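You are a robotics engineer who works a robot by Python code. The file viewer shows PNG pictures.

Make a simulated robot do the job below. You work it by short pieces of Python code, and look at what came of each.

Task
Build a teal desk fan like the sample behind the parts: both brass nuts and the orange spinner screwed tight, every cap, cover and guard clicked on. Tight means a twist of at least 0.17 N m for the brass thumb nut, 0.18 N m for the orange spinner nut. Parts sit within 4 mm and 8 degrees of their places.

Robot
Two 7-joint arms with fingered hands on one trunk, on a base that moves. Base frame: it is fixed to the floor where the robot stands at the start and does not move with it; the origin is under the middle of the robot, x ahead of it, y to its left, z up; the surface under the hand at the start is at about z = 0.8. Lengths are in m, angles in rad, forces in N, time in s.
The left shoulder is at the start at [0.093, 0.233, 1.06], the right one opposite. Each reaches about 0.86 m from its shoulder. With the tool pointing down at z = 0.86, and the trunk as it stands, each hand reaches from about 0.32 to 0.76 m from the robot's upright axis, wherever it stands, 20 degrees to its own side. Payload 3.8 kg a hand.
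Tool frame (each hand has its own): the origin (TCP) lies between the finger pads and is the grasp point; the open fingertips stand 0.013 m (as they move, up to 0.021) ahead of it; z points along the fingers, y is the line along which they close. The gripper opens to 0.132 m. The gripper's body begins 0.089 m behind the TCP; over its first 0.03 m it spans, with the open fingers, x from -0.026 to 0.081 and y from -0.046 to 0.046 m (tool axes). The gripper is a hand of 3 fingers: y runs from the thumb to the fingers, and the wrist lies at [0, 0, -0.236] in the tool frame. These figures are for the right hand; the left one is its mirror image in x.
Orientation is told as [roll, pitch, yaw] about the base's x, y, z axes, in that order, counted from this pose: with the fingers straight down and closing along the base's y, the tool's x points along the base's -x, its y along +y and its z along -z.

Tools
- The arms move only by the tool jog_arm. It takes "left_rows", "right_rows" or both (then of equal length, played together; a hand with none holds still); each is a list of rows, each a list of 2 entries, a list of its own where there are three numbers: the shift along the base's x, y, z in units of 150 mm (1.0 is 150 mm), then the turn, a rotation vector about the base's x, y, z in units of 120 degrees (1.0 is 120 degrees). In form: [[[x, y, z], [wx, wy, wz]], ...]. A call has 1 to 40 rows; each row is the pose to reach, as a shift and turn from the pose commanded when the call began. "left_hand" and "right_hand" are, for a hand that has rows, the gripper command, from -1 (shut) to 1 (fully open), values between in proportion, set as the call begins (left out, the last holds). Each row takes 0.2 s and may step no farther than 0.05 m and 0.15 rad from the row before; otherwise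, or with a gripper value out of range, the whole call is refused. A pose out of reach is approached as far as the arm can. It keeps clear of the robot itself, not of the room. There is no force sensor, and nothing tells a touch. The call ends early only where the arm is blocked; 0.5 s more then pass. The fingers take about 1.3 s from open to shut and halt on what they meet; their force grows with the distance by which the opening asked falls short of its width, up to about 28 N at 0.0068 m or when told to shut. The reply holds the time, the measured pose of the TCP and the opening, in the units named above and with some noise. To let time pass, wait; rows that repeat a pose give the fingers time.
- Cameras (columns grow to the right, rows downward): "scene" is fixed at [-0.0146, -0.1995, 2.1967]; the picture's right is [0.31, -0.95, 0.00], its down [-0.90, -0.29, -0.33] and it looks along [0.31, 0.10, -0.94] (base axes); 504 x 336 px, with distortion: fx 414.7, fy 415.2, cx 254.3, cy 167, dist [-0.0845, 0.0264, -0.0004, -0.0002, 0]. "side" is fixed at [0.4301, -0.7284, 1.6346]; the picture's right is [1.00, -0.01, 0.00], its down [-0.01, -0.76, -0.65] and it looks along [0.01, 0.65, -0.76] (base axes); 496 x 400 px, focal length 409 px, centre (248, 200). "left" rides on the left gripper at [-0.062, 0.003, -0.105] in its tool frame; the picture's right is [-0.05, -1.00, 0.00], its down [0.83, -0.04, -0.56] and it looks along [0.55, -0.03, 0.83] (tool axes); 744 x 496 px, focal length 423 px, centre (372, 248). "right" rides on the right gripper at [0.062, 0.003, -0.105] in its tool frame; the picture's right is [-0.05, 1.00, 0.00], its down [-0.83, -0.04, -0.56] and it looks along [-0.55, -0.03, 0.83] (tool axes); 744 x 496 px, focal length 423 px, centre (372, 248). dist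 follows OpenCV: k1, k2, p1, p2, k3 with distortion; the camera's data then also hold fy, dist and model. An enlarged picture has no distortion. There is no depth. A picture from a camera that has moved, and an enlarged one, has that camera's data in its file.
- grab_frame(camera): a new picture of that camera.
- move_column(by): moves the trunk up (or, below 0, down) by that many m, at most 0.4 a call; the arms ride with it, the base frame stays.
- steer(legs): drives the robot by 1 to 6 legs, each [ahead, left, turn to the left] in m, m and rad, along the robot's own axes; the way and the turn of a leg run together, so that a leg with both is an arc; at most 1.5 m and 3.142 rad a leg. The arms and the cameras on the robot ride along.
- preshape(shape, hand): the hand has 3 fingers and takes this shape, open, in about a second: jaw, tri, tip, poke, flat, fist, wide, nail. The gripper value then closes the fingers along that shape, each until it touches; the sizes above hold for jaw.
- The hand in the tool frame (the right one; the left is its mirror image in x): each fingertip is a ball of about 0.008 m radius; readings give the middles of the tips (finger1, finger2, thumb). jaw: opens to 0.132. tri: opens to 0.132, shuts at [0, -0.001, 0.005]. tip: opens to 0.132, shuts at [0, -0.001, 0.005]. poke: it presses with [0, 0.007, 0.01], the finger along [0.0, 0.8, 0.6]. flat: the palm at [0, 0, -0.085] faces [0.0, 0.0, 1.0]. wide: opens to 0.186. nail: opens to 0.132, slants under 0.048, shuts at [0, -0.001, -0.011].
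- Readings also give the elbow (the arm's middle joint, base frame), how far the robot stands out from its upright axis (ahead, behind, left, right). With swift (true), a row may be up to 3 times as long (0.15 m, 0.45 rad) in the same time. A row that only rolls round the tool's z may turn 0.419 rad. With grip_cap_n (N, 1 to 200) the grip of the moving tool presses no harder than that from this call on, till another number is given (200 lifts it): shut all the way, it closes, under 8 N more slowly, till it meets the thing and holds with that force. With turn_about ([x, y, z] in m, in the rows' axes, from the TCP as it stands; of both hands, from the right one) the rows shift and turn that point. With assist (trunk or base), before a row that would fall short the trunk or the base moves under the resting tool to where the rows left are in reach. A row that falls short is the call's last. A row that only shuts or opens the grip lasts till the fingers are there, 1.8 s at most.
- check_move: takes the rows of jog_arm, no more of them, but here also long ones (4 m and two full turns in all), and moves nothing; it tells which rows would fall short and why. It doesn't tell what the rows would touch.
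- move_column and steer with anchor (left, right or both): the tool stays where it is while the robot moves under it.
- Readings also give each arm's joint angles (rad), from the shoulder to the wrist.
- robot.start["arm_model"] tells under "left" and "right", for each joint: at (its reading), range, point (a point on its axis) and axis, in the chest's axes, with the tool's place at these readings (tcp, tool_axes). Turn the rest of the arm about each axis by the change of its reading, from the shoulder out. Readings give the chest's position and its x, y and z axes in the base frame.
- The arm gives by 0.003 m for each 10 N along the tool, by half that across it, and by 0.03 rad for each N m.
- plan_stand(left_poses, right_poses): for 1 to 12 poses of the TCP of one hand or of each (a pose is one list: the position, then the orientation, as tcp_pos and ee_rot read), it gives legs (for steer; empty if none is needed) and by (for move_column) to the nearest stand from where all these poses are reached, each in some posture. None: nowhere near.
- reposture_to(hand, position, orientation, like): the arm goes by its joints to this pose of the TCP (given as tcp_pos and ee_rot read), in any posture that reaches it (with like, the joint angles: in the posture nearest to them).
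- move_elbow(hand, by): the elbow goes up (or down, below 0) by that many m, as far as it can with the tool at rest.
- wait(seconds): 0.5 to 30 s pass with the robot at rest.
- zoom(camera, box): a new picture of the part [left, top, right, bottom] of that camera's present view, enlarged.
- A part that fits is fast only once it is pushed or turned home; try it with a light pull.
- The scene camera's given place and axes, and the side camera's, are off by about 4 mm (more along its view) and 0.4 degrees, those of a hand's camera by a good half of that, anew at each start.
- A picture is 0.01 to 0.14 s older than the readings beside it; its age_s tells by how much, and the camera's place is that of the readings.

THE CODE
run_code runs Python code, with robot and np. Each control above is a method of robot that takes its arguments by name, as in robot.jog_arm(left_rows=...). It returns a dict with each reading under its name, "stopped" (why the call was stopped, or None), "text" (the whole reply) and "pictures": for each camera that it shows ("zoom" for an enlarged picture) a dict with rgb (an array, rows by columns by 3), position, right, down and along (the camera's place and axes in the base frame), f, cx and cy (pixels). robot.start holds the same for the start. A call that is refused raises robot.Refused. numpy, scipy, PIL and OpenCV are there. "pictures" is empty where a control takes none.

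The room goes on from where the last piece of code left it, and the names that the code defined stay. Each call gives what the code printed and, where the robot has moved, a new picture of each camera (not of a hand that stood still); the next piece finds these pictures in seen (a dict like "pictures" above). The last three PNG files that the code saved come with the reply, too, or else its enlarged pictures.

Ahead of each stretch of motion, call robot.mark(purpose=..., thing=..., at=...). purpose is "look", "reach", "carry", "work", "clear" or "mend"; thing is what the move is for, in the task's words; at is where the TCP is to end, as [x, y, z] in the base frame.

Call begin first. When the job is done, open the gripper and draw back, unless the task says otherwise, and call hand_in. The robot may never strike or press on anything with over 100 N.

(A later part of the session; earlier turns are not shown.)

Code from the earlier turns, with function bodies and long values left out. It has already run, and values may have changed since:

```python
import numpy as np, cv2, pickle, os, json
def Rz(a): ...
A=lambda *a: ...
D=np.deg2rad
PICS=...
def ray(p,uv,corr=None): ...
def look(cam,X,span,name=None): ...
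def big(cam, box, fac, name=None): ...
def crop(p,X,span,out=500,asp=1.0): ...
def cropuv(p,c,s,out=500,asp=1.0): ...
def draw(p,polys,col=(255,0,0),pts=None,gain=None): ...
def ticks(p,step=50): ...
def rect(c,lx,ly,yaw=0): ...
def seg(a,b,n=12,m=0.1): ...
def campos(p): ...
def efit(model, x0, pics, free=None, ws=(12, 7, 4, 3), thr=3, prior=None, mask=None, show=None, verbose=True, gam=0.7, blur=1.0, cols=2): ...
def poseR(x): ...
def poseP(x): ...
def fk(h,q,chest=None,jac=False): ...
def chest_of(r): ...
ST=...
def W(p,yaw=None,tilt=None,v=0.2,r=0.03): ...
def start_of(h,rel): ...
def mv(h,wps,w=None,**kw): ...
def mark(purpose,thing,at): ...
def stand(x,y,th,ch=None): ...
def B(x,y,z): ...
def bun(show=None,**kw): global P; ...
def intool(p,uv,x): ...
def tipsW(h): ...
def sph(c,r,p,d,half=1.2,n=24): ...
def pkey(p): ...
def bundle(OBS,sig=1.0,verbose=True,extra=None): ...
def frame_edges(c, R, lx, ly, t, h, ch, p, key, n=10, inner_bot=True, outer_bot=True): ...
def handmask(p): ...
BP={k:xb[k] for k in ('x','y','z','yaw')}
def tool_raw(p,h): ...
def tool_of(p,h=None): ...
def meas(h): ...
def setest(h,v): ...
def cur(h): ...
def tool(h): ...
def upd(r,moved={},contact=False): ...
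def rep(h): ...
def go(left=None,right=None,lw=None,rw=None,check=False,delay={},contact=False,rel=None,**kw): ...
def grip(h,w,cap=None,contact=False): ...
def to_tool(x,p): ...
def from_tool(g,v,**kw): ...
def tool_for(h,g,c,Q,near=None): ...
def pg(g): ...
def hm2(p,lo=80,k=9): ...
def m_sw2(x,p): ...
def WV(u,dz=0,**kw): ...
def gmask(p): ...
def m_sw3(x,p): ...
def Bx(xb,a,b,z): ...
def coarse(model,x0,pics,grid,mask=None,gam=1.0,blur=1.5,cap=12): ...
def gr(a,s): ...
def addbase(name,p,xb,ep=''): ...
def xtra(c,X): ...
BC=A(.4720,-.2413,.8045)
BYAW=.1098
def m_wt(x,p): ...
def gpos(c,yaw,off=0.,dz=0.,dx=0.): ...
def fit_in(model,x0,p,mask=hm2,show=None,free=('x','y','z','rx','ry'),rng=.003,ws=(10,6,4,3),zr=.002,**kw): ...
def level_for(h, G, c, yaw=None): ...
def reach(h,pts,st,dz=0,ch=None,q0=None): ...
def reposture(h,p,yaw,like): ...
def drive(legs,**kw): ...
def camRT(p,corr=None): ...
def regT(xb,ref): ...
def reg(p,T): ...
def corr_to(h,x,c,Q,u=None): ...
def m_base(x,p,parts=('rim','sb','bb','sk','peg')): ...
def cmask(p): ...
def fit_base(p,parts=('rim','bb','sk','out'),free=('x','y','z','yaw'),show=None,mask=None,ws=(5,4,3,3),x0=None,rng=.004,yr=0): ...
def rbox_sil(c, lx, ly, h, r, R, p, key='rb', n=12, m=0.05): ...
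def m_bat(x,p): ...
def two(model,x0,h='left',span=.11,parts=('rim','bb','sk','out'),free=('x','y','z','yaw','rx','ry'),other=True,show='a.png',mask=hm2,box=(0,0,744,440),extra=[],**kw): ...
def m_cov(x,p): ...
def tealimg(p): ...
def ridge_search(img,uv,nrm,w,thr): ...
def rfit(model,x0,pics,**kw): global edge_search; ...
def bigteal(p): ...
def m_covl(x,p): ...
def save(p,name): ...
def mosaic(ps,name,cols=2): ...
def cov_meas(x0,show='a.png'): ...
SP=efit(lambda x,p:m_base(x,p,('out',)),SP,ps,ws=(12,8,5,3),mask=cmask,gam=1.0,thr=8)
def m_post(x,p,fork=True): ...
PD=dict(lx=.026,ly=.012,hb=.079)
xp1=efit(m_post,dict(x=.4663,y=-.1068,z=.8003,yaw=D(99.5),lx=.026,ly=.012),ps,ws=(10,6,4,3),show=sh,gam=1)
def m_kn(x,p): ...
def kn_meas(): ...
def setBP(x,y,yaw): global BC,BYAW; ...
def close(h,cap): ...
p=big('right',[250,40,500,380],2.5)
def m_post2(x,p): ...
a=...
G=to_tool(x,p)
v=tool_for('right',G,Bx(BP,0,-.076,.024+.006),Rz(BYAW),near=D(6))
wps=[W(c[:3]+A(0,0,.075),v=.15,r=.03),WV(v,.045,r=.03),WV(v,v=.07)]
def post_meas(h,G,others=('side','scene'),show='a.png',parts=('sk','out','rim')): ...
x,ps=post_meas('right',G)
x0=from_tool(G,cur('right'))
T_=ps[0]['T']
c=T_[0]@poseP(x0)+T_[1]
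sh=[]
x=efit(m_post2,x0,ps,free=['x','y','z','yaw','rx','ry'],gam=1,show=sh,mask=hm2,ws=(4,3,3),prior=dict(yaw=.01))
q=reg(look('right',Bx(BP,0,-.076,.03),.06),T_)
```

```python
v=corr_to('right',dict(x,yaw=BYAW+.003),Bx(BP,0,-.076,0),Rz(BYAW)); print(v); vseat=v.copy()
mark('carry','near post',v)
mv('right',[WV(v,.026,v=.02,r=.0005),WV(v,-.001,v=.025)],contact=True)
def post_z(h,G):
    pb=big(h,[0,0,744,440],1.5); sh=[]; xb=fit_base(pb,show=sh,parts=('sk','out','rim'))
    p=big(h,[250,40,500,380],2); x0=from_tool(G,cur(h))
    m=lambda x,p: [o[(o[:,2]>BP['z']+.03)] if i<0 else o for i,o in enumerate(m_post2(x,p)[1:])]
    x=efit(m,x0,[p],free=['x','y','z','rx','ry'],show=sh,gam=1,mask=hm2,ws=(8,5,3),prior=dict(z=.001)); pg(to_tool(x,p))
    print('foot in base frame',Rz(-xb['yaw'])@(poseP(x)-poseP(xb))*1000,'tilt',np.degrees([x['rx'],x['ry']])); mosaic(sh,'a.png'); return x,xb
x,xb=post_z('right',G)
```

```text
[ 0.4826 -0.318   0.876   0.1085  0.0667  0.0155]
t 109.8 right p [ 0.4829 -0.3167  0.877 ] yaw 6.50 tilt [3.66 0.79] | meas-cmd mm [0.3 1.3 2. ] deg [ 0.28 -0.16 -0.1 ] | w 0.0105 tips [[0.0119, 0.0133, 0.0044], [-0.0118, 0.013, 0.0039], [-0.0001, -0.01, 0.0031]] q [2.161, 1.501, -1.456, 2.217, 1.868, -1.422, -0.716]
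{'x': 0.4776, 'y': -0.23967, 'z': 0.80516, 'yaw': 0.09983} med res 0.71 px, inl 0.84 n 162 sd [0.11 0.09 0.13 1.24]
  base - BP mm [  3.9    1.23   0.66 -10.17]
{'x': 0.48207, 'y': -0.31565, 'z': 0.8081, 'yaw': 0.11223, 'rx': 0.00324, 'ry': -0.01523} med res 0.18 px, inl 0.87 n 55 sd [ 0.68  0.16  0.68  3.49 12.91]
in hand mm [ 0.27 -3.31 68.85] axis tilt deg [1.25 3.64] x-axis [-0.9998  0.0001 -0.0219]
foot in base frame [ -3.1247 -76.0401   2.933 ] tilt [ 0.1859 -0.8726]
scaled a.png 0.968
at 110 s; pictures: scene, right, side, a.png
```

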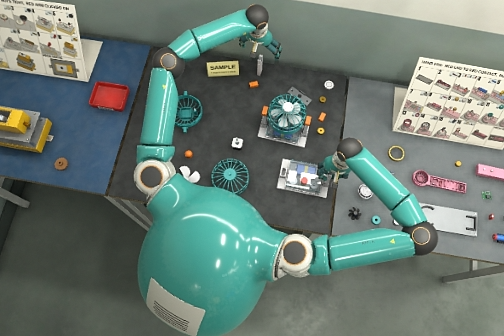

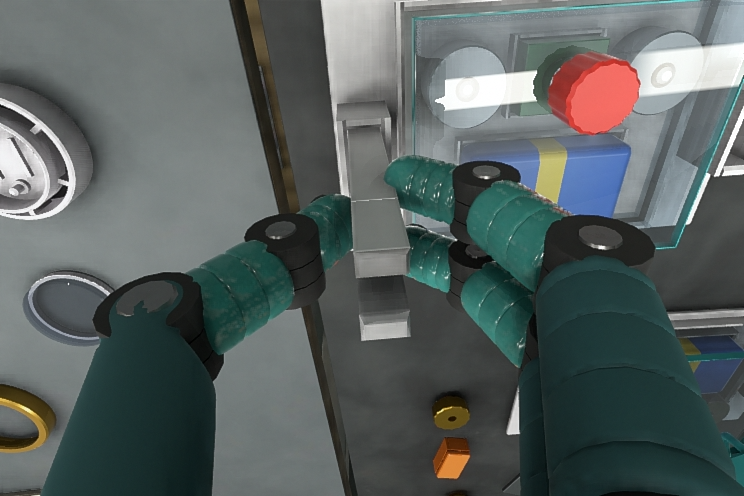

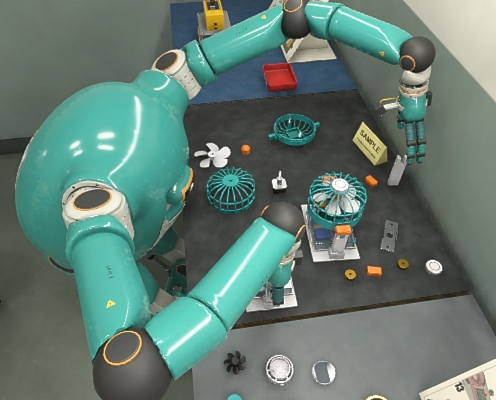

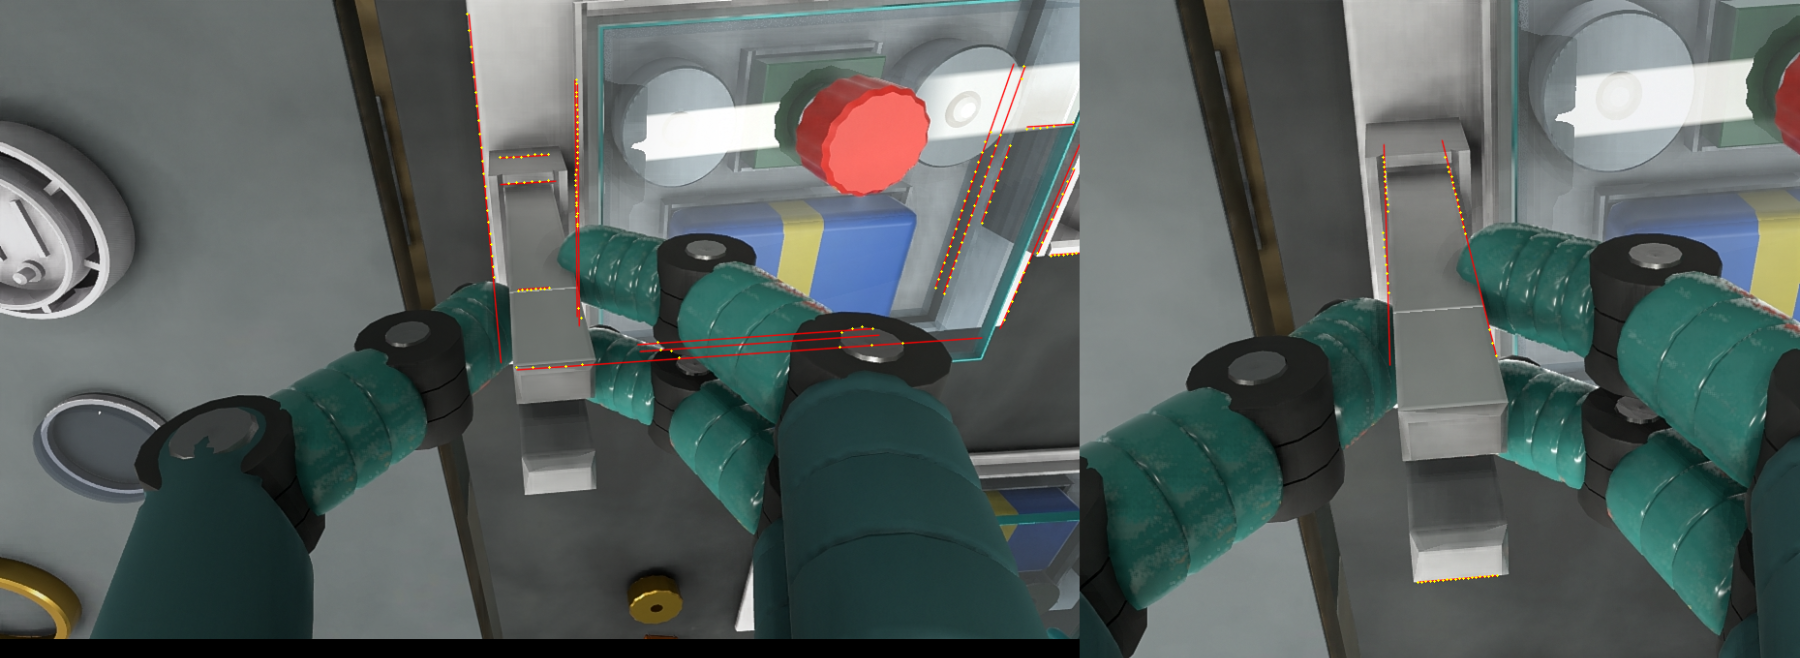

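```python
v=vseat.copy(); v[2]-=.0075
mark('work','near post',v)
mv('right',[WV(v,v=.015)],contact=True,grip_cap_n=28)
pa=big('right',[250,40,500,380],2); sa=look('side',Bx(BP,0,-.076,.02),.12)
v[2]=cur('right')[2]+.004
mark('work','near post',v)
mv('right',[WV(v,v=.02)],contact=True)
pb_=big('right',[250,40,500,380],2); sb=look('side',Bx(BP,0,-.076,.02),.12)
mosaic([ticks(pa),ticks(pb_),ticks(sa),ticks(sb)],'a.png',2)
```

```text
t 110.8 right p [ 0.4823 -0.3167  0.8751] yaw 5.97 tilt [4.08 0.78] | meas-cmd mm [-0.3  1.3  6.6] deg [-0.24  0.26 -0.11] | w 0.0109 tips [[0.0121, 0.012, 0.0042], [-0.0118, 0.0123, 0.0039], [-0.0001, -0.01, 0.0031]] q [2.152, 1.504, -1.454, 2.215, 1.868, -1.415, -0.712]
t 112.0 right p [ 0.4813 -0.3184  0.8784] yaw 5.90 tilt [4.06 1.18] | meas-cmd mm [-1.3 -0.4 -0.8] deg [-0.32  0.23  0.29] | w 0.0104 tips [[0.0122, 0.013, 0.0035], [-0.0125, 0.0131, 0.004], [-0.0001, -0.01, 0.0031]] q [2.155, 1.508, -1.447, 2.211, 1.88, -1.428, -0.717]
at 112 s; pictures: scene, side, a.png
```

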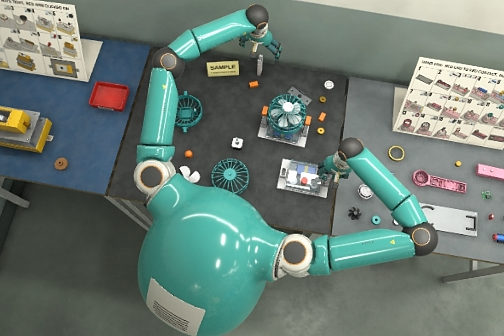

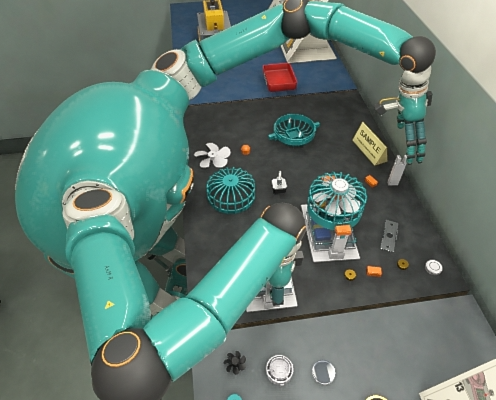

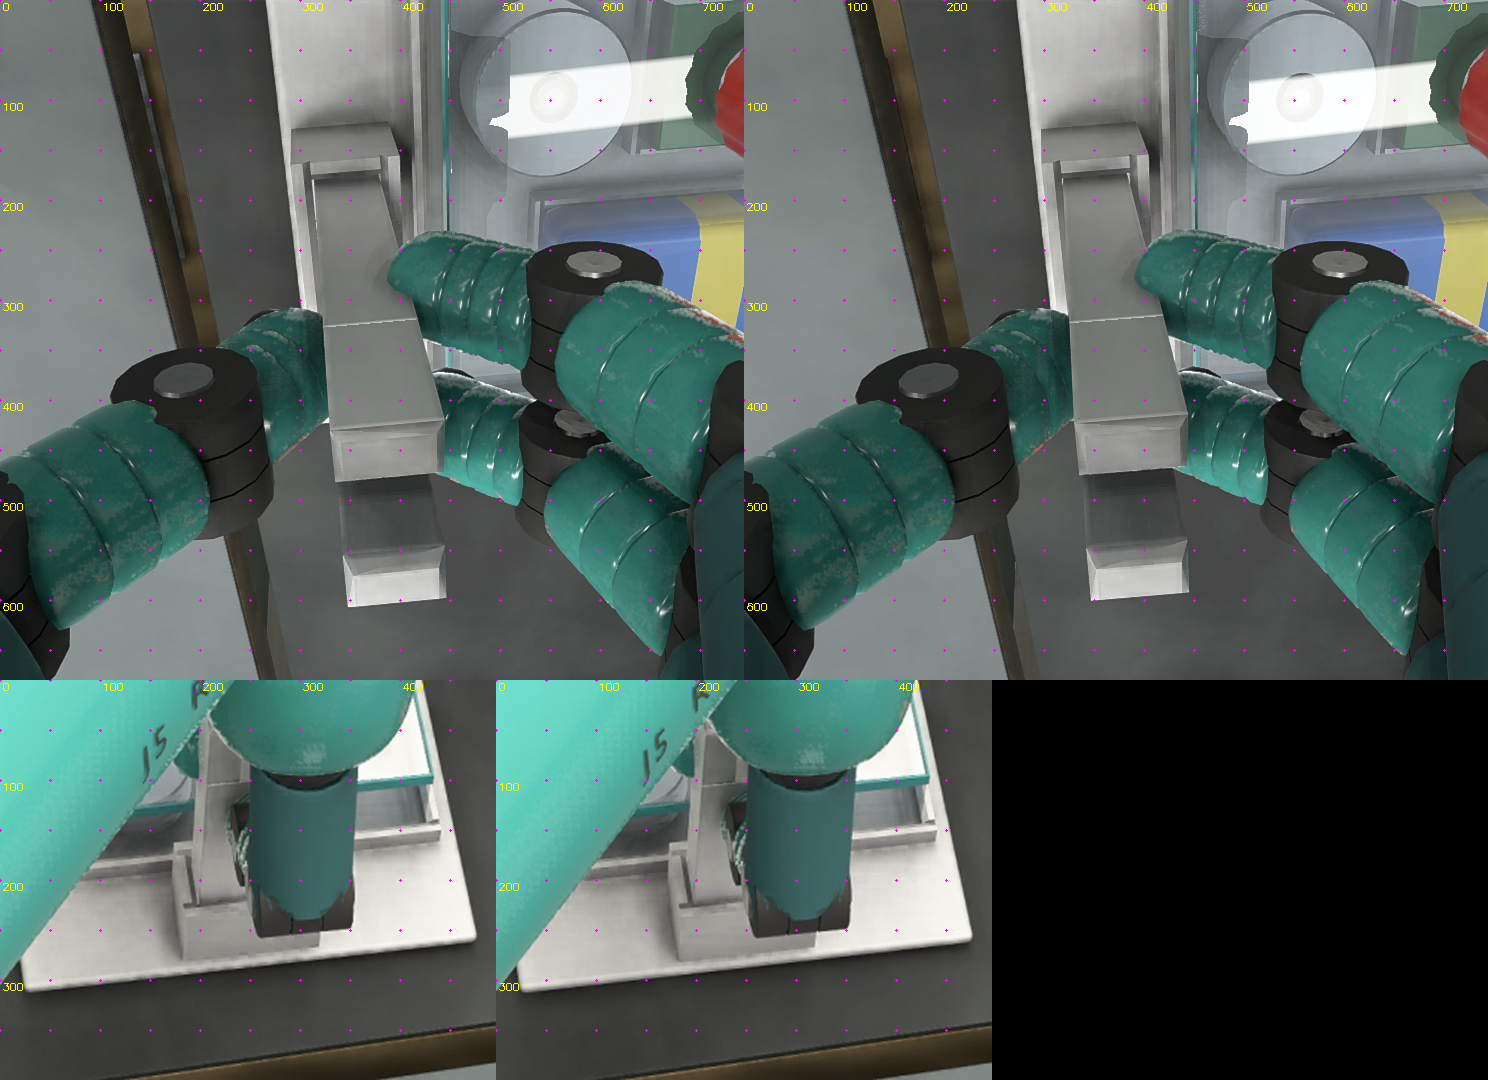

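```python
def track(a,b,uv,r=18,s=14):
    A_=cv2.cvtColor(a['rgb'],cv2.COLOR_RGB2GRAY).astype(np.float32); B_=cv2.cvtColor(b['rgb'],cv2.COLOR_RGB2GRAY).astype(np.float32)
    u,v=uv; t=A_[v-r:v+r+1,u-r:u+r+1]; w=B_[v-r-s:v+r+s+1,u-r-s:u+r+s+1]; m=cv2.matchTemplate(w,t,cv2.TM_CCOEFF_NORMED); _,mx,_,(i,j)=cv2.minMaxLoc(m)
    i=min(max(i,1),m.shape[1]-2); j=min(max(j,1),m.shape[0]-2)
    dx=.5*(m[j,i-1]-m[j,i+1])/(m[j,i-1]-2*m[j,i]+m[j,i+1]); dy=.5*(m[j-1,i]-m[j+1,i])/(m[j-1,i]-2*m[j,i]+m[j+1,i])
    return np.round([i+dx-s,j+dy-s,mx],2)
for n,uv in dict(sockL=(295,150),sockR=(392,150),peg=(553,98),swbay=(635,150),batbay=(540,205),seamL=(328,324),topL=(338,478),topR=(440,472),farL=(350,600),farR=(444,595),finger=(593,264)).items(): print(n,track(pa,pb_,uv))
for n,uv in dict(cornerL=(35,305),cornerR=(460,256),sock=(185,225),seam=(205,104),joint=(262,250),cover=(428,100)).items(): print('side',n,track(sa,sb,uv,14,10))
print(ST['log'][-2]['right_tcp_pos'],ST['log'][-1]['right_tcp_pos'],[fk('right',l['right_joint angles'],chest_of(l))[0] for l in ST['log'][-3:]],[l['chest position'] for l in ST['log'][-3:]])
```

```text
sockL [ 6.04 -0.83  0.98]
sockR [ 4.9  -0.98  0.99]
peg [2.2  0.39 0.9 ]
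swbay [ 0.69 -0.4   0.96]
batbay [ 2.1  -0.98  0.98]
seamL [2.48 0.68 0.87]
topL [ 0.06 -6.91  0.99]
topR [-5.89 -4.93  0.89]
farL [-0.76 -6.67  0.99]
farR [-1.1  -5.8   0.99]
finger [ 1.95 -0.21  0.98]
side cornerL [-0.43  0.33  1.  ]
side cornerR [-0.34  0.38  1.  ]
side sock [-0.2   0.25  0.97]
side seam [-0.94 -1.18  0.88]
side joint [0.27 0.05 0.99]
side cover [-0.2   0.27  0.99]
[0.4823, -0.3171, 0.8752] [0.4818, -0.3185, 0.8789] [array([ 0.4827, -0.3172,  0.8768]), array([ 0.4821, -0.3172,  0.8755]), array([ 0.4814, -0.3178,  0.8781])] [[0.1667, -0.0393, 1.0424], [0.1658, -0.039, 1.0428], [0.1663, -0.0382, 1.0422]]
at 112 s; pictures: none, as the robot has not moved
```

```python
v=ST['cmd']['right'].copy(); v[2]+=.0035
mark('work','near post',v)
mv('right',[WV(v,v=.02)],contact=True)
pc=big('right',[250,40,500,380],2); sc=look('side',Bx(BP,0,-.076,.02),.12)
for n,uv in dict(sockL=(295,150),sockR=(392,150),peg=(553,98),swbay=(635,150),batbay=(540,205),topL=(338,478),farL=(350,600),finger=(593,264)).items(): print(n,track(pb_,pc,uv))
for n,uv in dict(cornerL=(35,305),cornerR=(460,256),sock=(185,225),seam=(205,104),joint=(262,250),cover=(428,100)).items(): print('side',n,track(sb,sc,uv,14,10))
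mosaic([ticks(pb_),ticks(pc),ticks(sb),ticks(sc)],'a.png',2)
```

```text
t 112.7 right p [ 0.4822 -0.3177  0.8823] yaw 5.99 tilt [3.96 1.08] | meas-cmd mm [-0.4  0.3 -0.4] deg [-0.22  0.13  0.19] | w 0.0104 tips [[0.0122, 0.013, 0.0035], [-0.0125, 0.0131, 0.004], [-0.0001, -0.01, 0.0031]] q [2.161, 1.508, -1.442, 2.21, 1.887, -1.435, -0.717]
sockL [-1.87 -6.79  0.99]
sockR [-3.95 -6.11  0.98]
peg [-8.15 -1.72  0.7 ]
swbay [-7.82 -3.07  0.79]
batbay [-5.76 -5.8   0.95]
topL [2.28 0.47 0.97]
farL [1.87 0.17 0.99]
finger [0.07 0.01 1.  ]
side cornerL [ 0.2  -0.09  1.  ]
side cornerR [-0.16 -0.11  1.  ]
side sock [ 0.07 -0.11  0.99]
side seam [  0.5  -11.27   0.96]
side joint [ 0.85 -9.9   0.99]
side cover [-0.03 -0.07  1.  ]
at 113 s; pictures: scene, right, side, a.png
```

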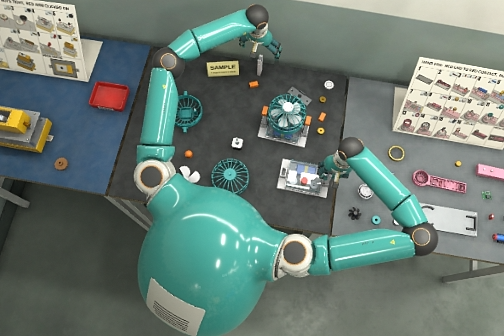

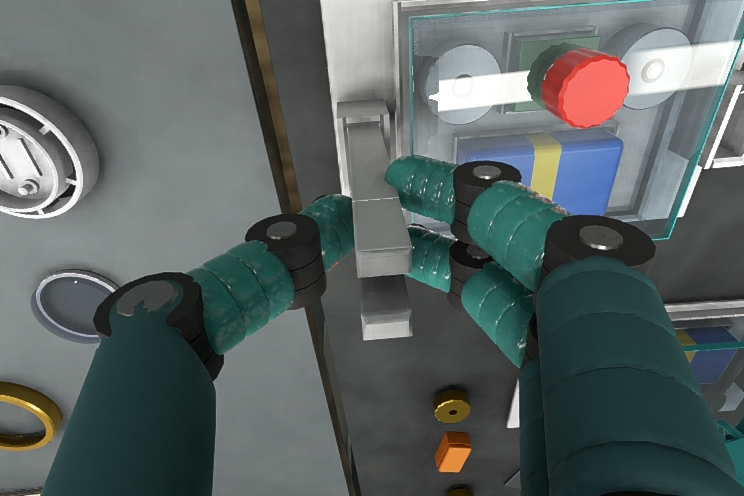

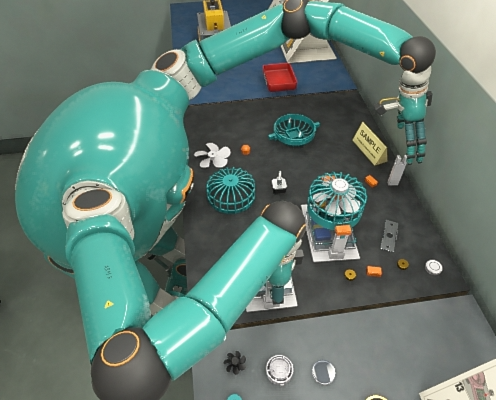

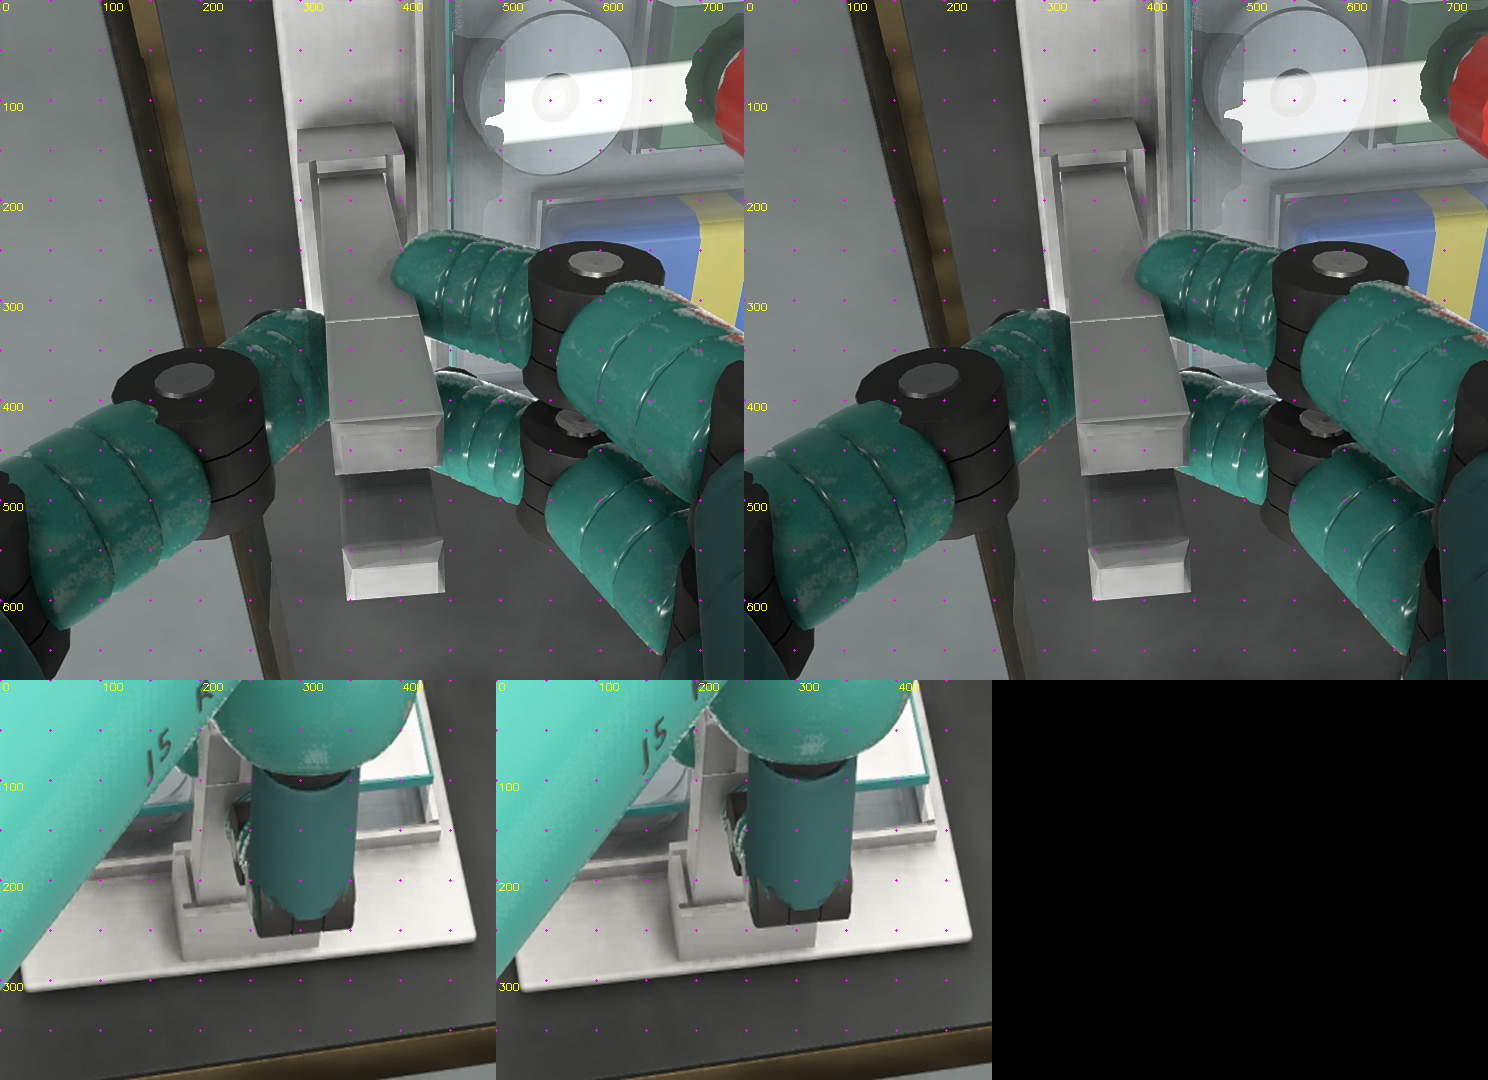

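```python
def on_plane(p,uv,p0,n):
    t,d=ray(p,uv); return t+d*((p0-t)@n)/(d@n)
def loc(x,X): return poseR(x).T@(X-poseP(x))*1000
sh=[]
for n,seam in (('right6s',[(214,523),(393,528)]),('right5',[(76,452),(236,486)])):
    q=PICS[n]; a=efit(lambda x,p:m_base(x,p,('out',('sk',1),'rim')),dict(SP,z=.8043),[q],free=['x','y','z','yaw'],ws=(10,6,4,3),mask=cmask,gam=1.0,thr=3,show=sh,prior=dict(z=.001))
    nrm=poseR(a)[:,1]
    for uv in seam: print(n,loc(a,on_plane(q,uv,poseP(a)+nrm*.082,nrm)))
mosaic([cropuv(sh[0],(480,400),1,900,.8),cropuv(sh[1],(400,450),1,800,.8)],'a.png')
# mine, pressed state, side camera and hand camera
xq=fit_base(sa,parts=('sk','out'),free=('x','y','yaw'),rng=.002); nrm=poseR(xq)[:,1]
print('mine side',loc(xq,on_plane(sa,(207,104),poseP(xq)-nrm*.082,nrm)))
sh=[]; a=efit(lambda x,p:m_base(x,p,('out',('sk',-1),'rim')),dict(BP),[pa],free=['x','y','z'],ws=(10,6,4,3),mask=cmask,gam=1.0,thr=3,show='b.png',prior=dict(z=.0005))
for uv in [(324,326),(417,319)]: print('mine hand',loc(a,on_plane(pa,uv,poseP(a)-poseR(a)[:,0]*.013,poseR(a)[:,0])))
q=crop('side0',A(.64,-.195,.86),.12,800); save(ticks(q),'c.png')
```

```text
{'x': 0.63573, 'y': -0.11807, 'z': 0.80477, 'yaw': 3.219} med res 0.51 px, inl 0.96 n 164 sd [0.06 0.29 0.29 0.83]
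right6s [-13.1489  82.      79.7038]
right6s [12.9666 82.     79.8571]
{'x': 0.63569, 'y': -0.11891, 'z': 0.80529, 'yaw': 3.21429} med res 0.51 px, inl 0.69 n 126 sd [0.14 0.17 0.4  1.39]
right5 [-12.0893  82.      80.5977]
right5 [13.7014 82.     80.609 ]
{'x': 0.47394, 'y': -0.24167, 'z': 0.8045, 'yaw': 0.1099} med res 0.18 px, inl 0.96 n 55 sd [0.11 0.05 1.57]
  base - BP mm [ 0.24 -0.77  0.   -0.1 ]
mine side [-13.2467 -82.      83.352 ]
{'x': 0.47284, 'y': -0.23997, 'z': 0.80763, 'yaw': 0.11} med res 0.41 px, inl 0.71 n 66 sd [0.16 0.05 0.53]
mine hand [-13.     -81.7185  78.0399]
mine hand [-13.     -70.2125  78.3067]
at 113 s; pictures: a.png, b.png, c.png
```

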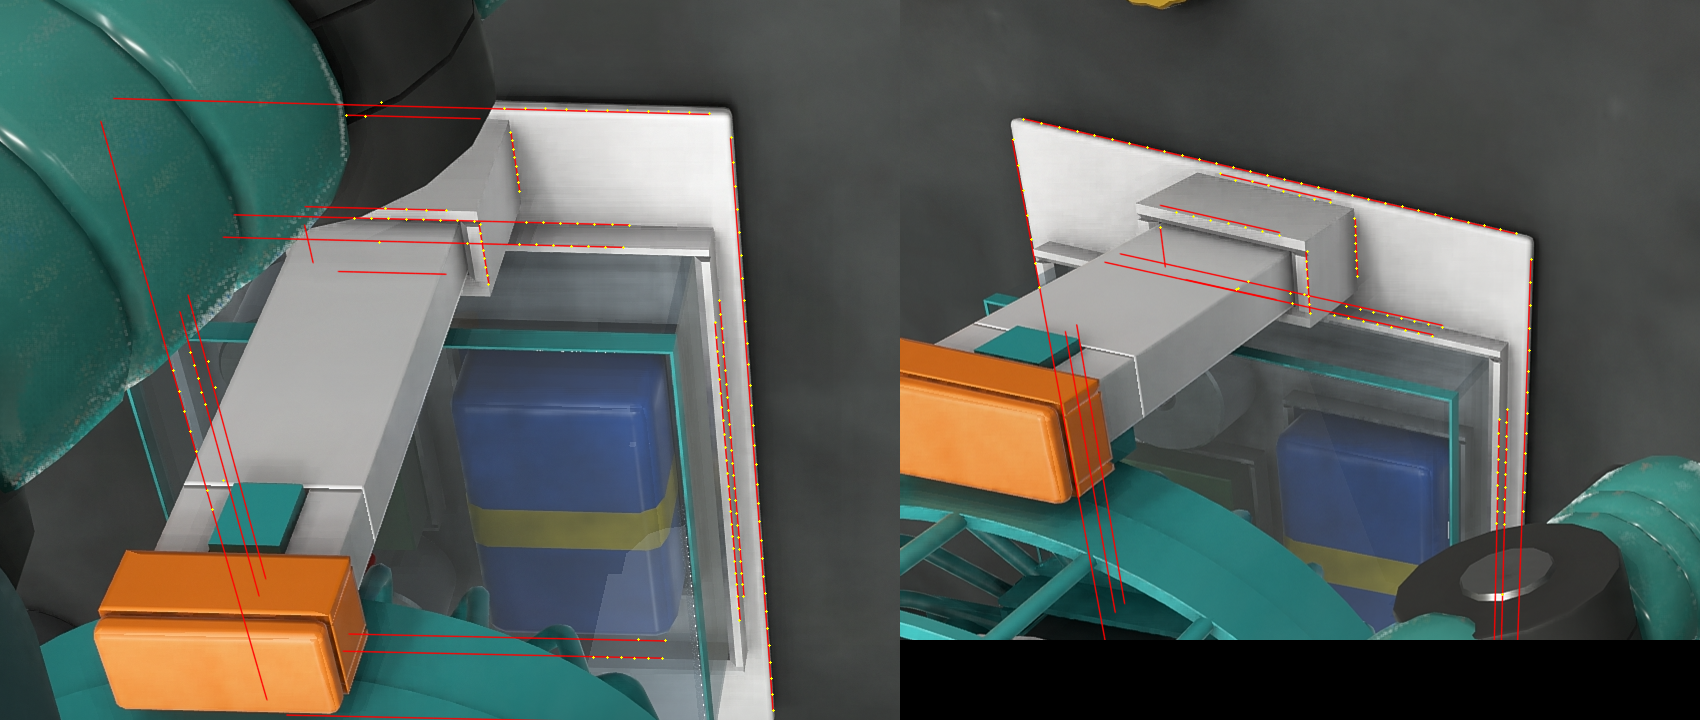

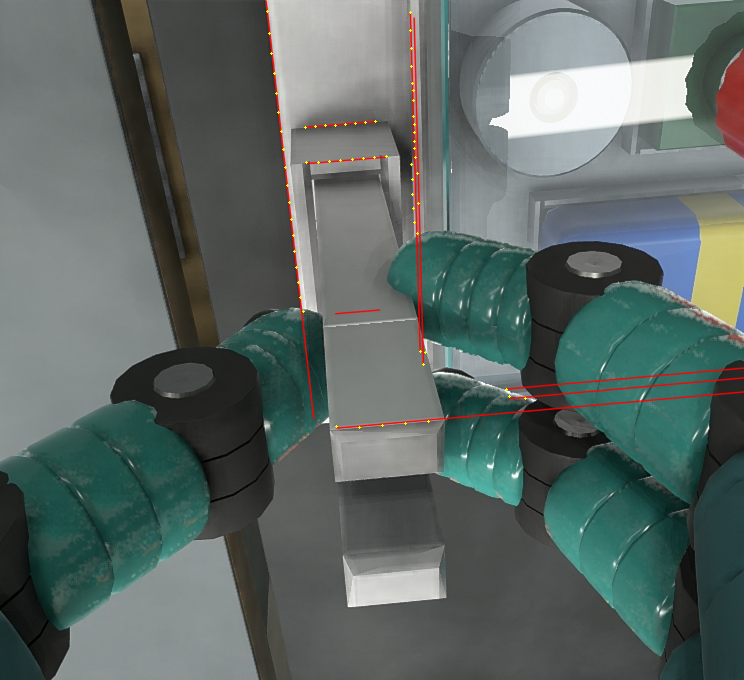

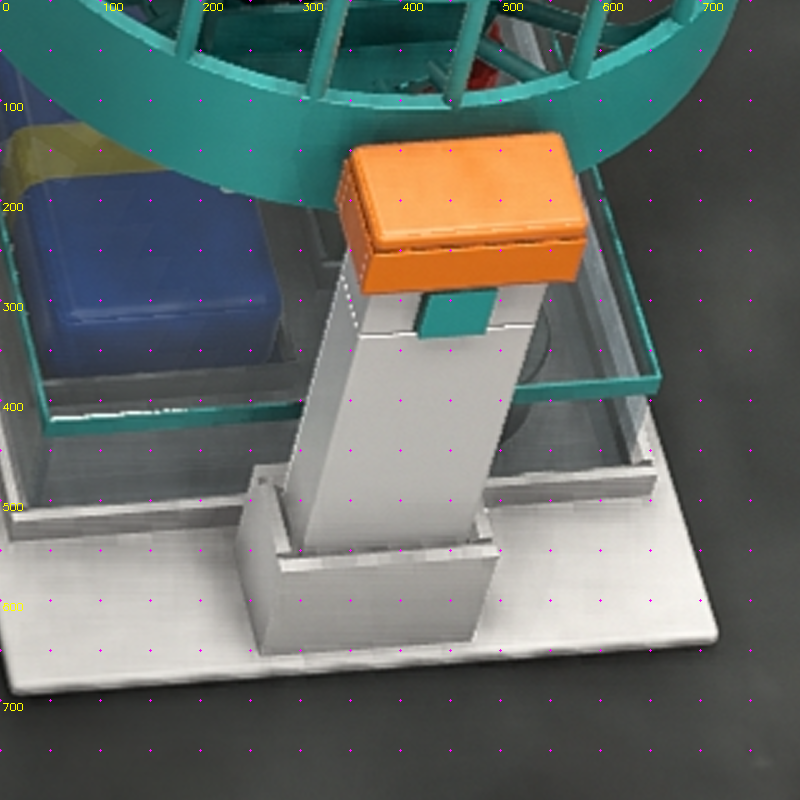

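```python
mark('mend','near post',vseat)
v=vseat.copy(); v[:2]+=A(-.0002,.0003)
mv('right',[WV(v,.029,v=.05)],contact=True)
mark('work','near post',vseat)
mv('right',[WV(v,.002,v=.03,r=.0005),WV(v,-.0135,v=.015)],contact=True)
pa=big('right',[250,40,500,380],2); sa=look('side',Bx(BP,0,-.076,.02),.12)
v[2]=.8815
mv('right',[WV(v,v=.025)],contact=True)
pc=big('right',[250,40,500,380],2); sc=look('side',Bx(BP,0,-.076,.02),.12)
for n,uv in dict(sockL=(295,150),sockR=(392,150),peg=(553,98),topL=(338,478),farL=(350,600),finger=(593,264)).items(): print(n,track(pa,pc,uv))
for n,uv in dict(cornerL=(35,305),cornerR=(460,256),sock=(185,225),seam=(205,104),joint=(262,250),cover=(428,100)).items(): print('side',n,track(sa,sc,uv,14,16))
mosaic([ticks(pa),ticks(pc),ticks(sa),ticks(sc)],'a.png',2)
```

```text
t 113.7 right p [ 0.4813 -0.3178  0.9056] yaw 6.04 tilt [3.95 1.16] | meas-cmd mm [-1.1 -0.1  0.6] deg [-0.18  0.12  0.27] | w 0.0104 tips [[0.0122, 0.013, 0.0035], [-0.0125, 0.0131, 0.004], [-0.0001, -0.01, 0.0031]] q [2.197, 1.511, -1.408, 2.192, 1.937, -1.487, -0.719]
t 116.2 right p [ 0.4825 -0.3162  0.875 ] yaw 6.04 tilt [4.07 0.47] | meas-cmd mm [ 0.1  1.5 12.5] deg [-0.18  0.25 -0.42] | w 0.0119 tips [[0.0122, 0.013, 0.0035], [-0.0125, 0.0131, 0.004], [0.0003, -0.0094, 0.002]] q [2.124, 1.503, -1.424, 2.217, 1.859, -1.421, -0.71]
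t 117.7 right p [ 0.4808 -0.3165  0.8797] yaw 6.07 tilt [3.95 1.02] | meas-cmd mm [-1.6  1.2 -1.8] deg [-0.15  0.12  0.13] | w 0.011 tips [[0.0122, 0.013, 0.0035], [-0.0125, 0.0131, 0.004], [0.0004, -0.0103, 0.0027]] q [2.131, 1.499, -1.429, 2.217, 1.869, -1.428, -0.707]
sockL [-0.82 -2.36  0.97]
sockR [-4.79 -2.17  0.98]
peg [ 11.23 -11.14   0.36]
topL [ -0.84 -13.89   0.78]
farL [ -0.25 -12.11   0.99]
finger [-2.09  0.21  0.98]
side cornerL [-0.56 -0.08  1.  ]
side cornerR [-0.63  0.17  1.  ]
side sock [-0.6  -0.08  0.98]
side seam [ -4.14 -13.57   0.84]
side joint [ -2.81 -14.59   0.99]
side cover [-0.42  0.12  0.99]
at 118 s; pictures: scene, side, a.png
```

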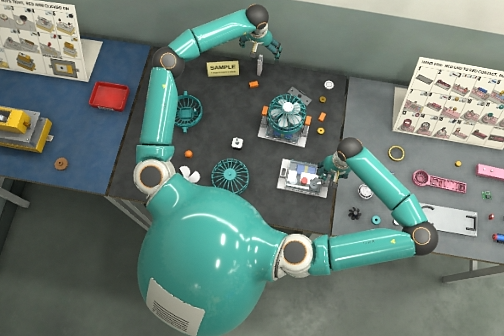

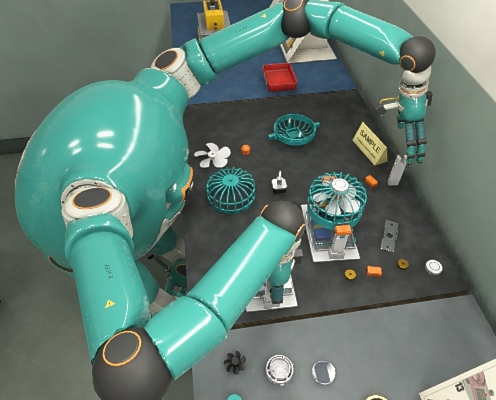

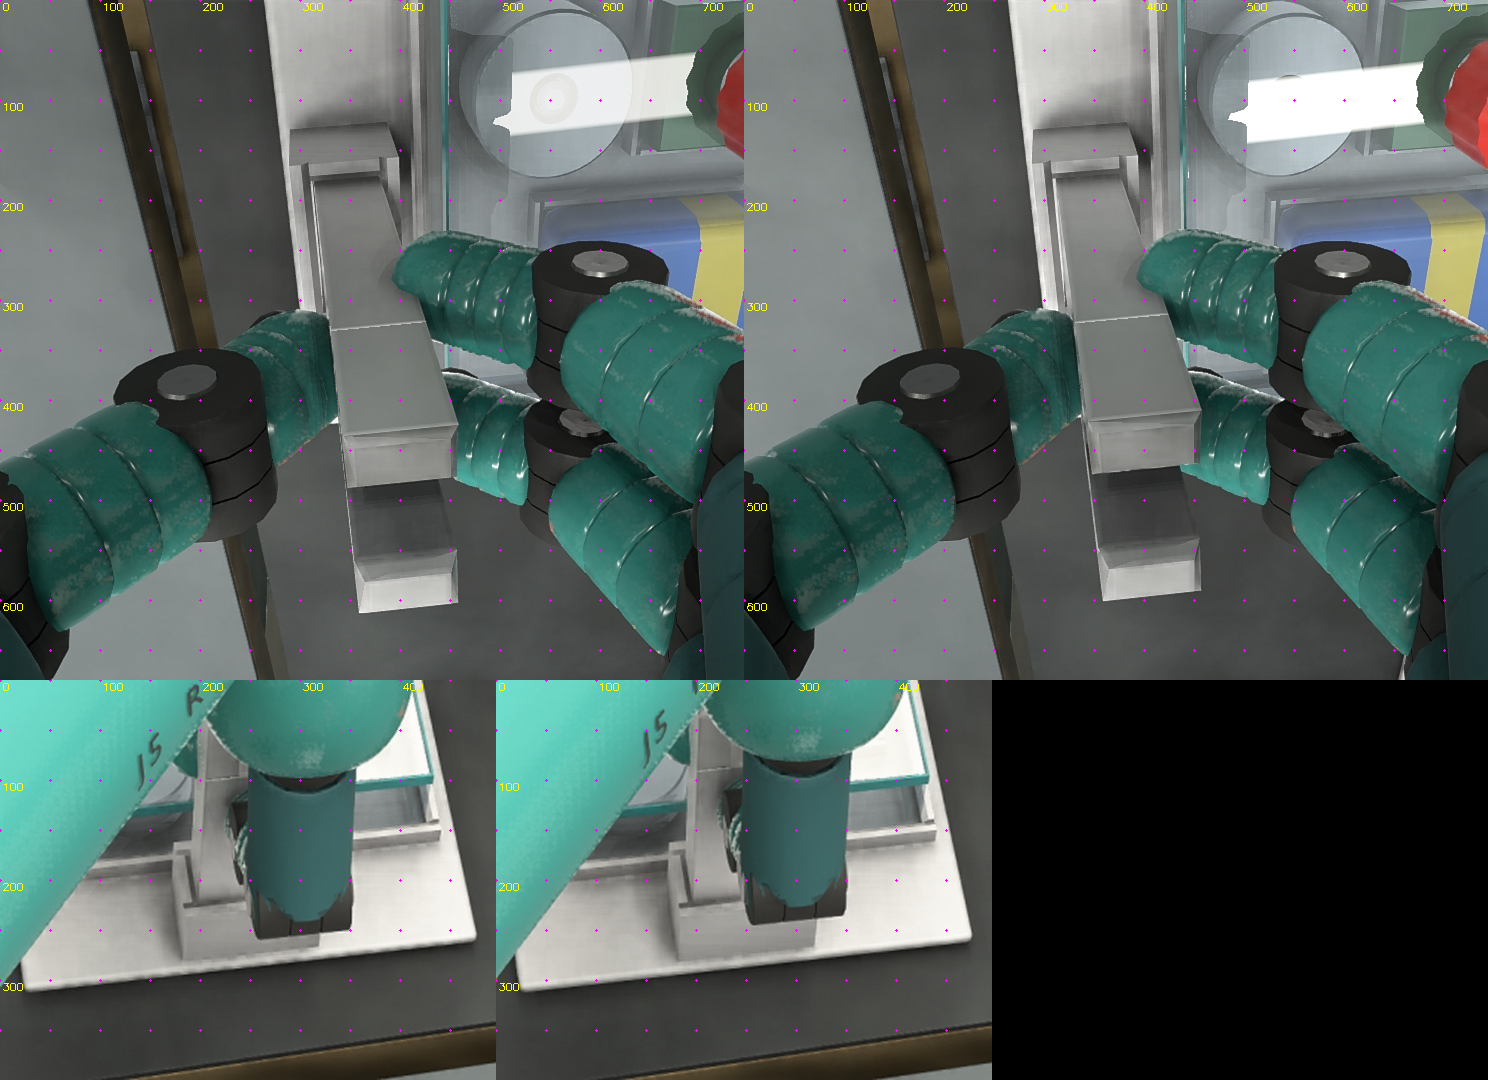

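```python
v=vseat.copy(); v[2]=.8735; v[1]-=.0004
mark('work','near post',v)
mv('right',[WV(v,v=.025)],contact=True)
mark('clear','near post',v)
grip('right',0.034,contact=True); ST['con']['right']=False
park=A(.50,-.44,.97); c=cur('right')
mark('clear','near post',park)
mv('right',[W(c[:3]+A(0,0,.07),tilt=(0,0),v=.12,r=.02),W(park,D(80))])
def post_free(s,cams=('right','side','scene'),show='a.png'):
    sh=[];ps=[]; X=Bx(BP,0,s*.076,.055)
    for cam in cams:
        q=look(cam,BC+A(0,0,.02),.26); xq=fit_base(q,parts=('sk','out'),free=('x','y','yaw'),rng=.002); ps.append(reg(look(cam,X,.16),regT(xq,BP)))
    c=Bx(BP,0,s*.076,0)
    def m(x,p):
        R=poseR(x); c=poseP(x); o=m_post2(x,p); o=[k for k in o if len(k)>=20]; vis=p['_vis']['pb']; L=np.array([[-1,-1,0],[1,-1,0],[1,1,0],[-1,1,0]])*A(.013,.006,0)
        return [k[8:] if len(k)==30 else k for k in o]
    x=efit(m,dict(x=c[0],y=c[1],z=c[2],yaw=BYAW,rx=0,ry=0),ps,free=['x','y','z','rx','ry'],gam=1,mask=hm2,show=sh,ws=(8,5,3),prior=dict(x=.0002,y=.0002))
    print('foot',loc(BP,poseP(x)),np.degrees([x['rx'],x['ry']])); mosaic(sh,show,3); return x,ps
x,ps=post_free(-1)
save(ticks(ps[0]),'b.png')
```

```text
t 118.4 right p [ 0.4825 -0.3173  0.8768] yaw 5.97 tilt [4.06 0.92] | meas-cmd mm [-0.1  1.2  3.3] deg [-0.24  0.24  0.03] | w 0.011 tips [[0.0122, 0.013, 0.0035], [-0.0125, 0.0131, 0.004], [-0.0008, -0.0087, 0.0032]] q [2.119, 1.499, -1.431, 2.215, 1.857, -1.419, -0.71]
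t 119.6 right p [ 0.4816 -0.3172  0.8732] yaw 6.06 tilt [4.   1.04] | meas-cmd mm [-1.   1.2 -0.3] deg [-0.15  0.18  0.15] | w 0.033 tips [[0.0113, 0.0251, 0.006], [-0.0115, 0.0248, 0.0048], [-0.0001, -0.0254, 0.0045]] q [2.115, 1.497, -1.435, 2.217, 1.854, -1.415, -0.709]
t 122.9 right p [ 0.4992 -0.4402  0.9694] yaw 79.83 tilt [0.09 0.08] | meas-cmd mm [-1.3 -0.3 -1.1] deg [-0.28  0.15  0.14] | w 0.0328 tips [[0.0113, 0.0251, 0.006], [-0.0122, 0.0245, 0.0064], [0.0001, -0.026, 0.0039]] q [2.128, 1.669, -1.244, 1.932, 1.927, -1.744, -2.374]
{'x': 0.47442, 'y': -0.24217, 'z': 0.8045, 'yaw': 0.12025} med res 0.46 px, inl 0.72 n 65 sd [0.1  0.11 1.61]
  base - BP mm [ 0.72 -1.27  0.   10.25]
{'x': 0.47374, 'y': -0.24079, 'z': 0.8045, 'yaw': 0.11224} med res 0.17 px, inl 0.93 n 30 sd [0.27 0.21 3.84]
  base - BP mm [0.04 0.11 0.   2.24]
{'x': 0.47361, 'y': -0.24097, 'z': 0.8045, 'yaw': 0.1095} med res 0.30 px, inl 0.91 n 160 sd [0.07 0.1  1.01]
  base - BP mm [-0.09 -0.07  0.   -0.5 ]
{'x': 0.48027, 'y': -0.31627, 'z': 0.81134, 'yaw': 0.11, 'rx': -0.00492, 'ry': -0.00576} med res 0.53 px, inl 0.91 n 131 sd [0.21 0.24 0.41 3.62 2.93]
foot [ -1.744  -75.6383   6.8385] [-0.2817 -0.3301]
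at 123 s; pictures: scene, right, side, a.png, b.png
```

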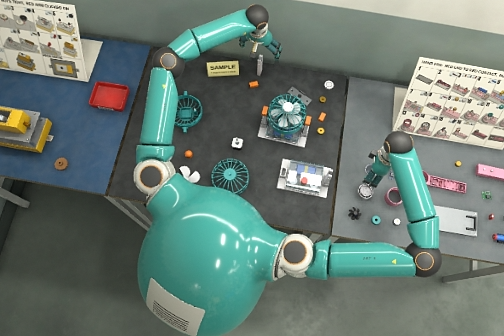

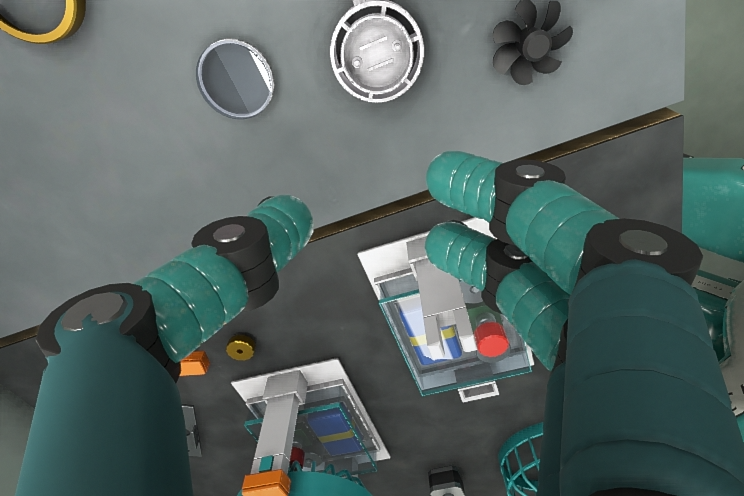

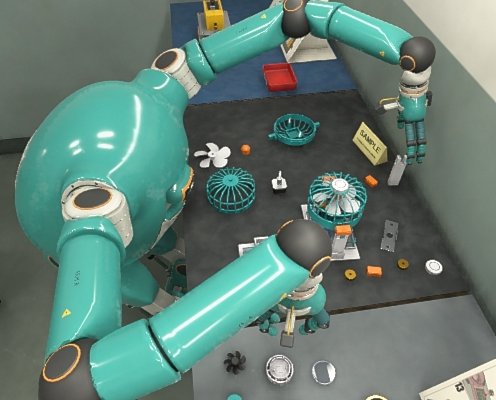

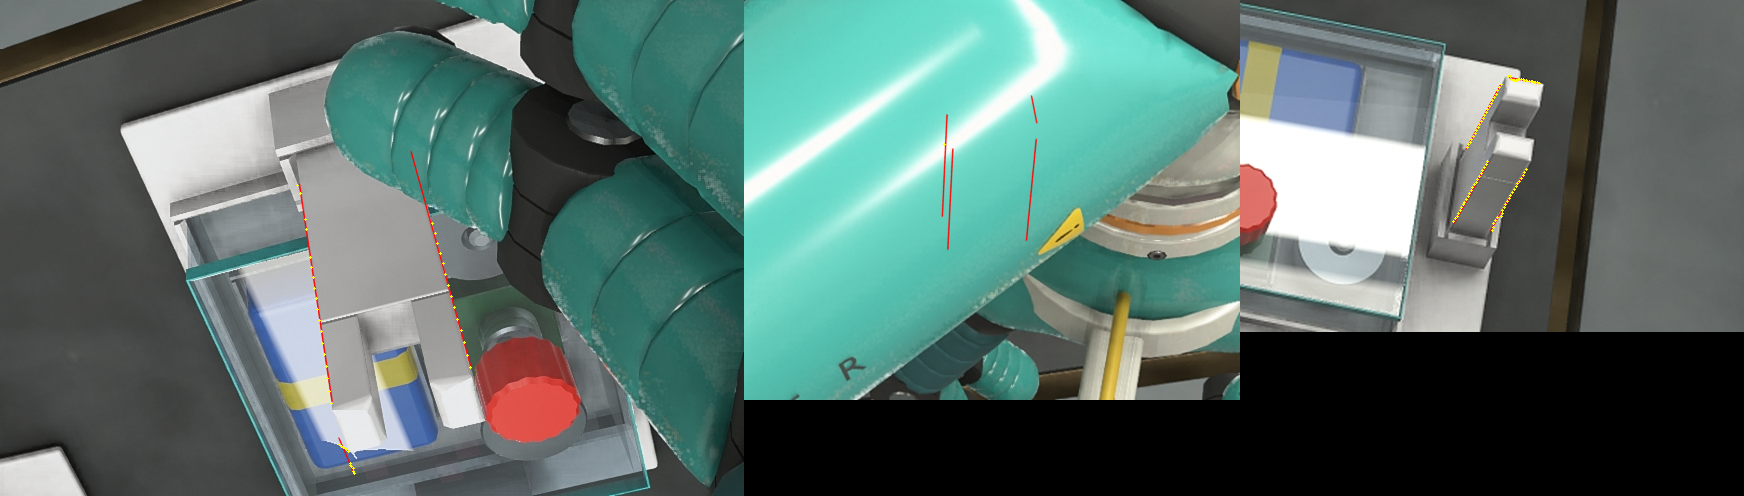

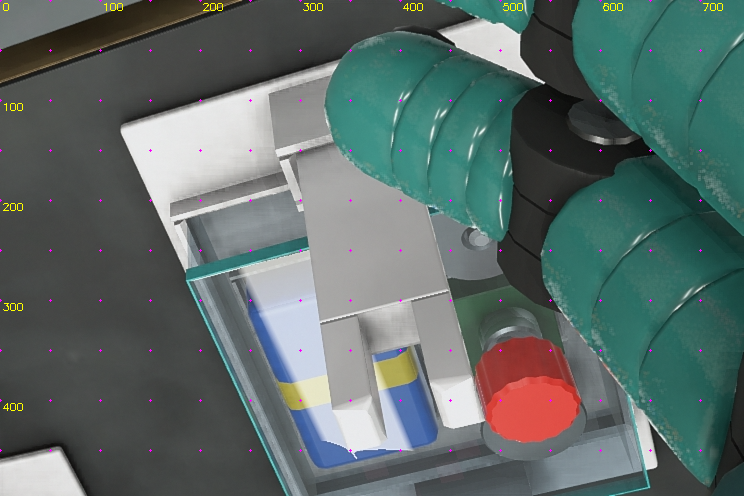

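```python
q1=look('right',Bx(BP,.01,-.08,.05),.12); q2=look('right',poseP(SP)+poseR(SP)@A(0,.08,.05),.14); q3=look('scene',Bx(BP,0,-.076,.06),.1); q4=look('scene',poseP(SP)+poseR(SP)@A(0,.076,.06),.1)
mosaic([ticks(q1),ticks(q2),ticks(draw(q3,[Bx(BP,0,-.076,.080)+rect(A(0,0,0),.026,.012,BYAW),Bx(BP,0,-.076,.024)+rect(A(0,0,0),.0337,.0198,BYAW),Bx(BP,0,-.076,.103)+rect(A(0,0,0),.026,.012,BYAW)])),
 ticks(draw(q4,[poseP(SP)+poseR(SP)@A(0,.076,.081)+rect(A(0,0,0),.026,.012,SP['yaw']),poseP(SP)+poseR(SP)@A(0,.076,.025)+rect(A(0,0,0),.0337,.0198,SP['yaw'])]))],'a.png')
```

```text
at 123 s; pictures: a.png
```

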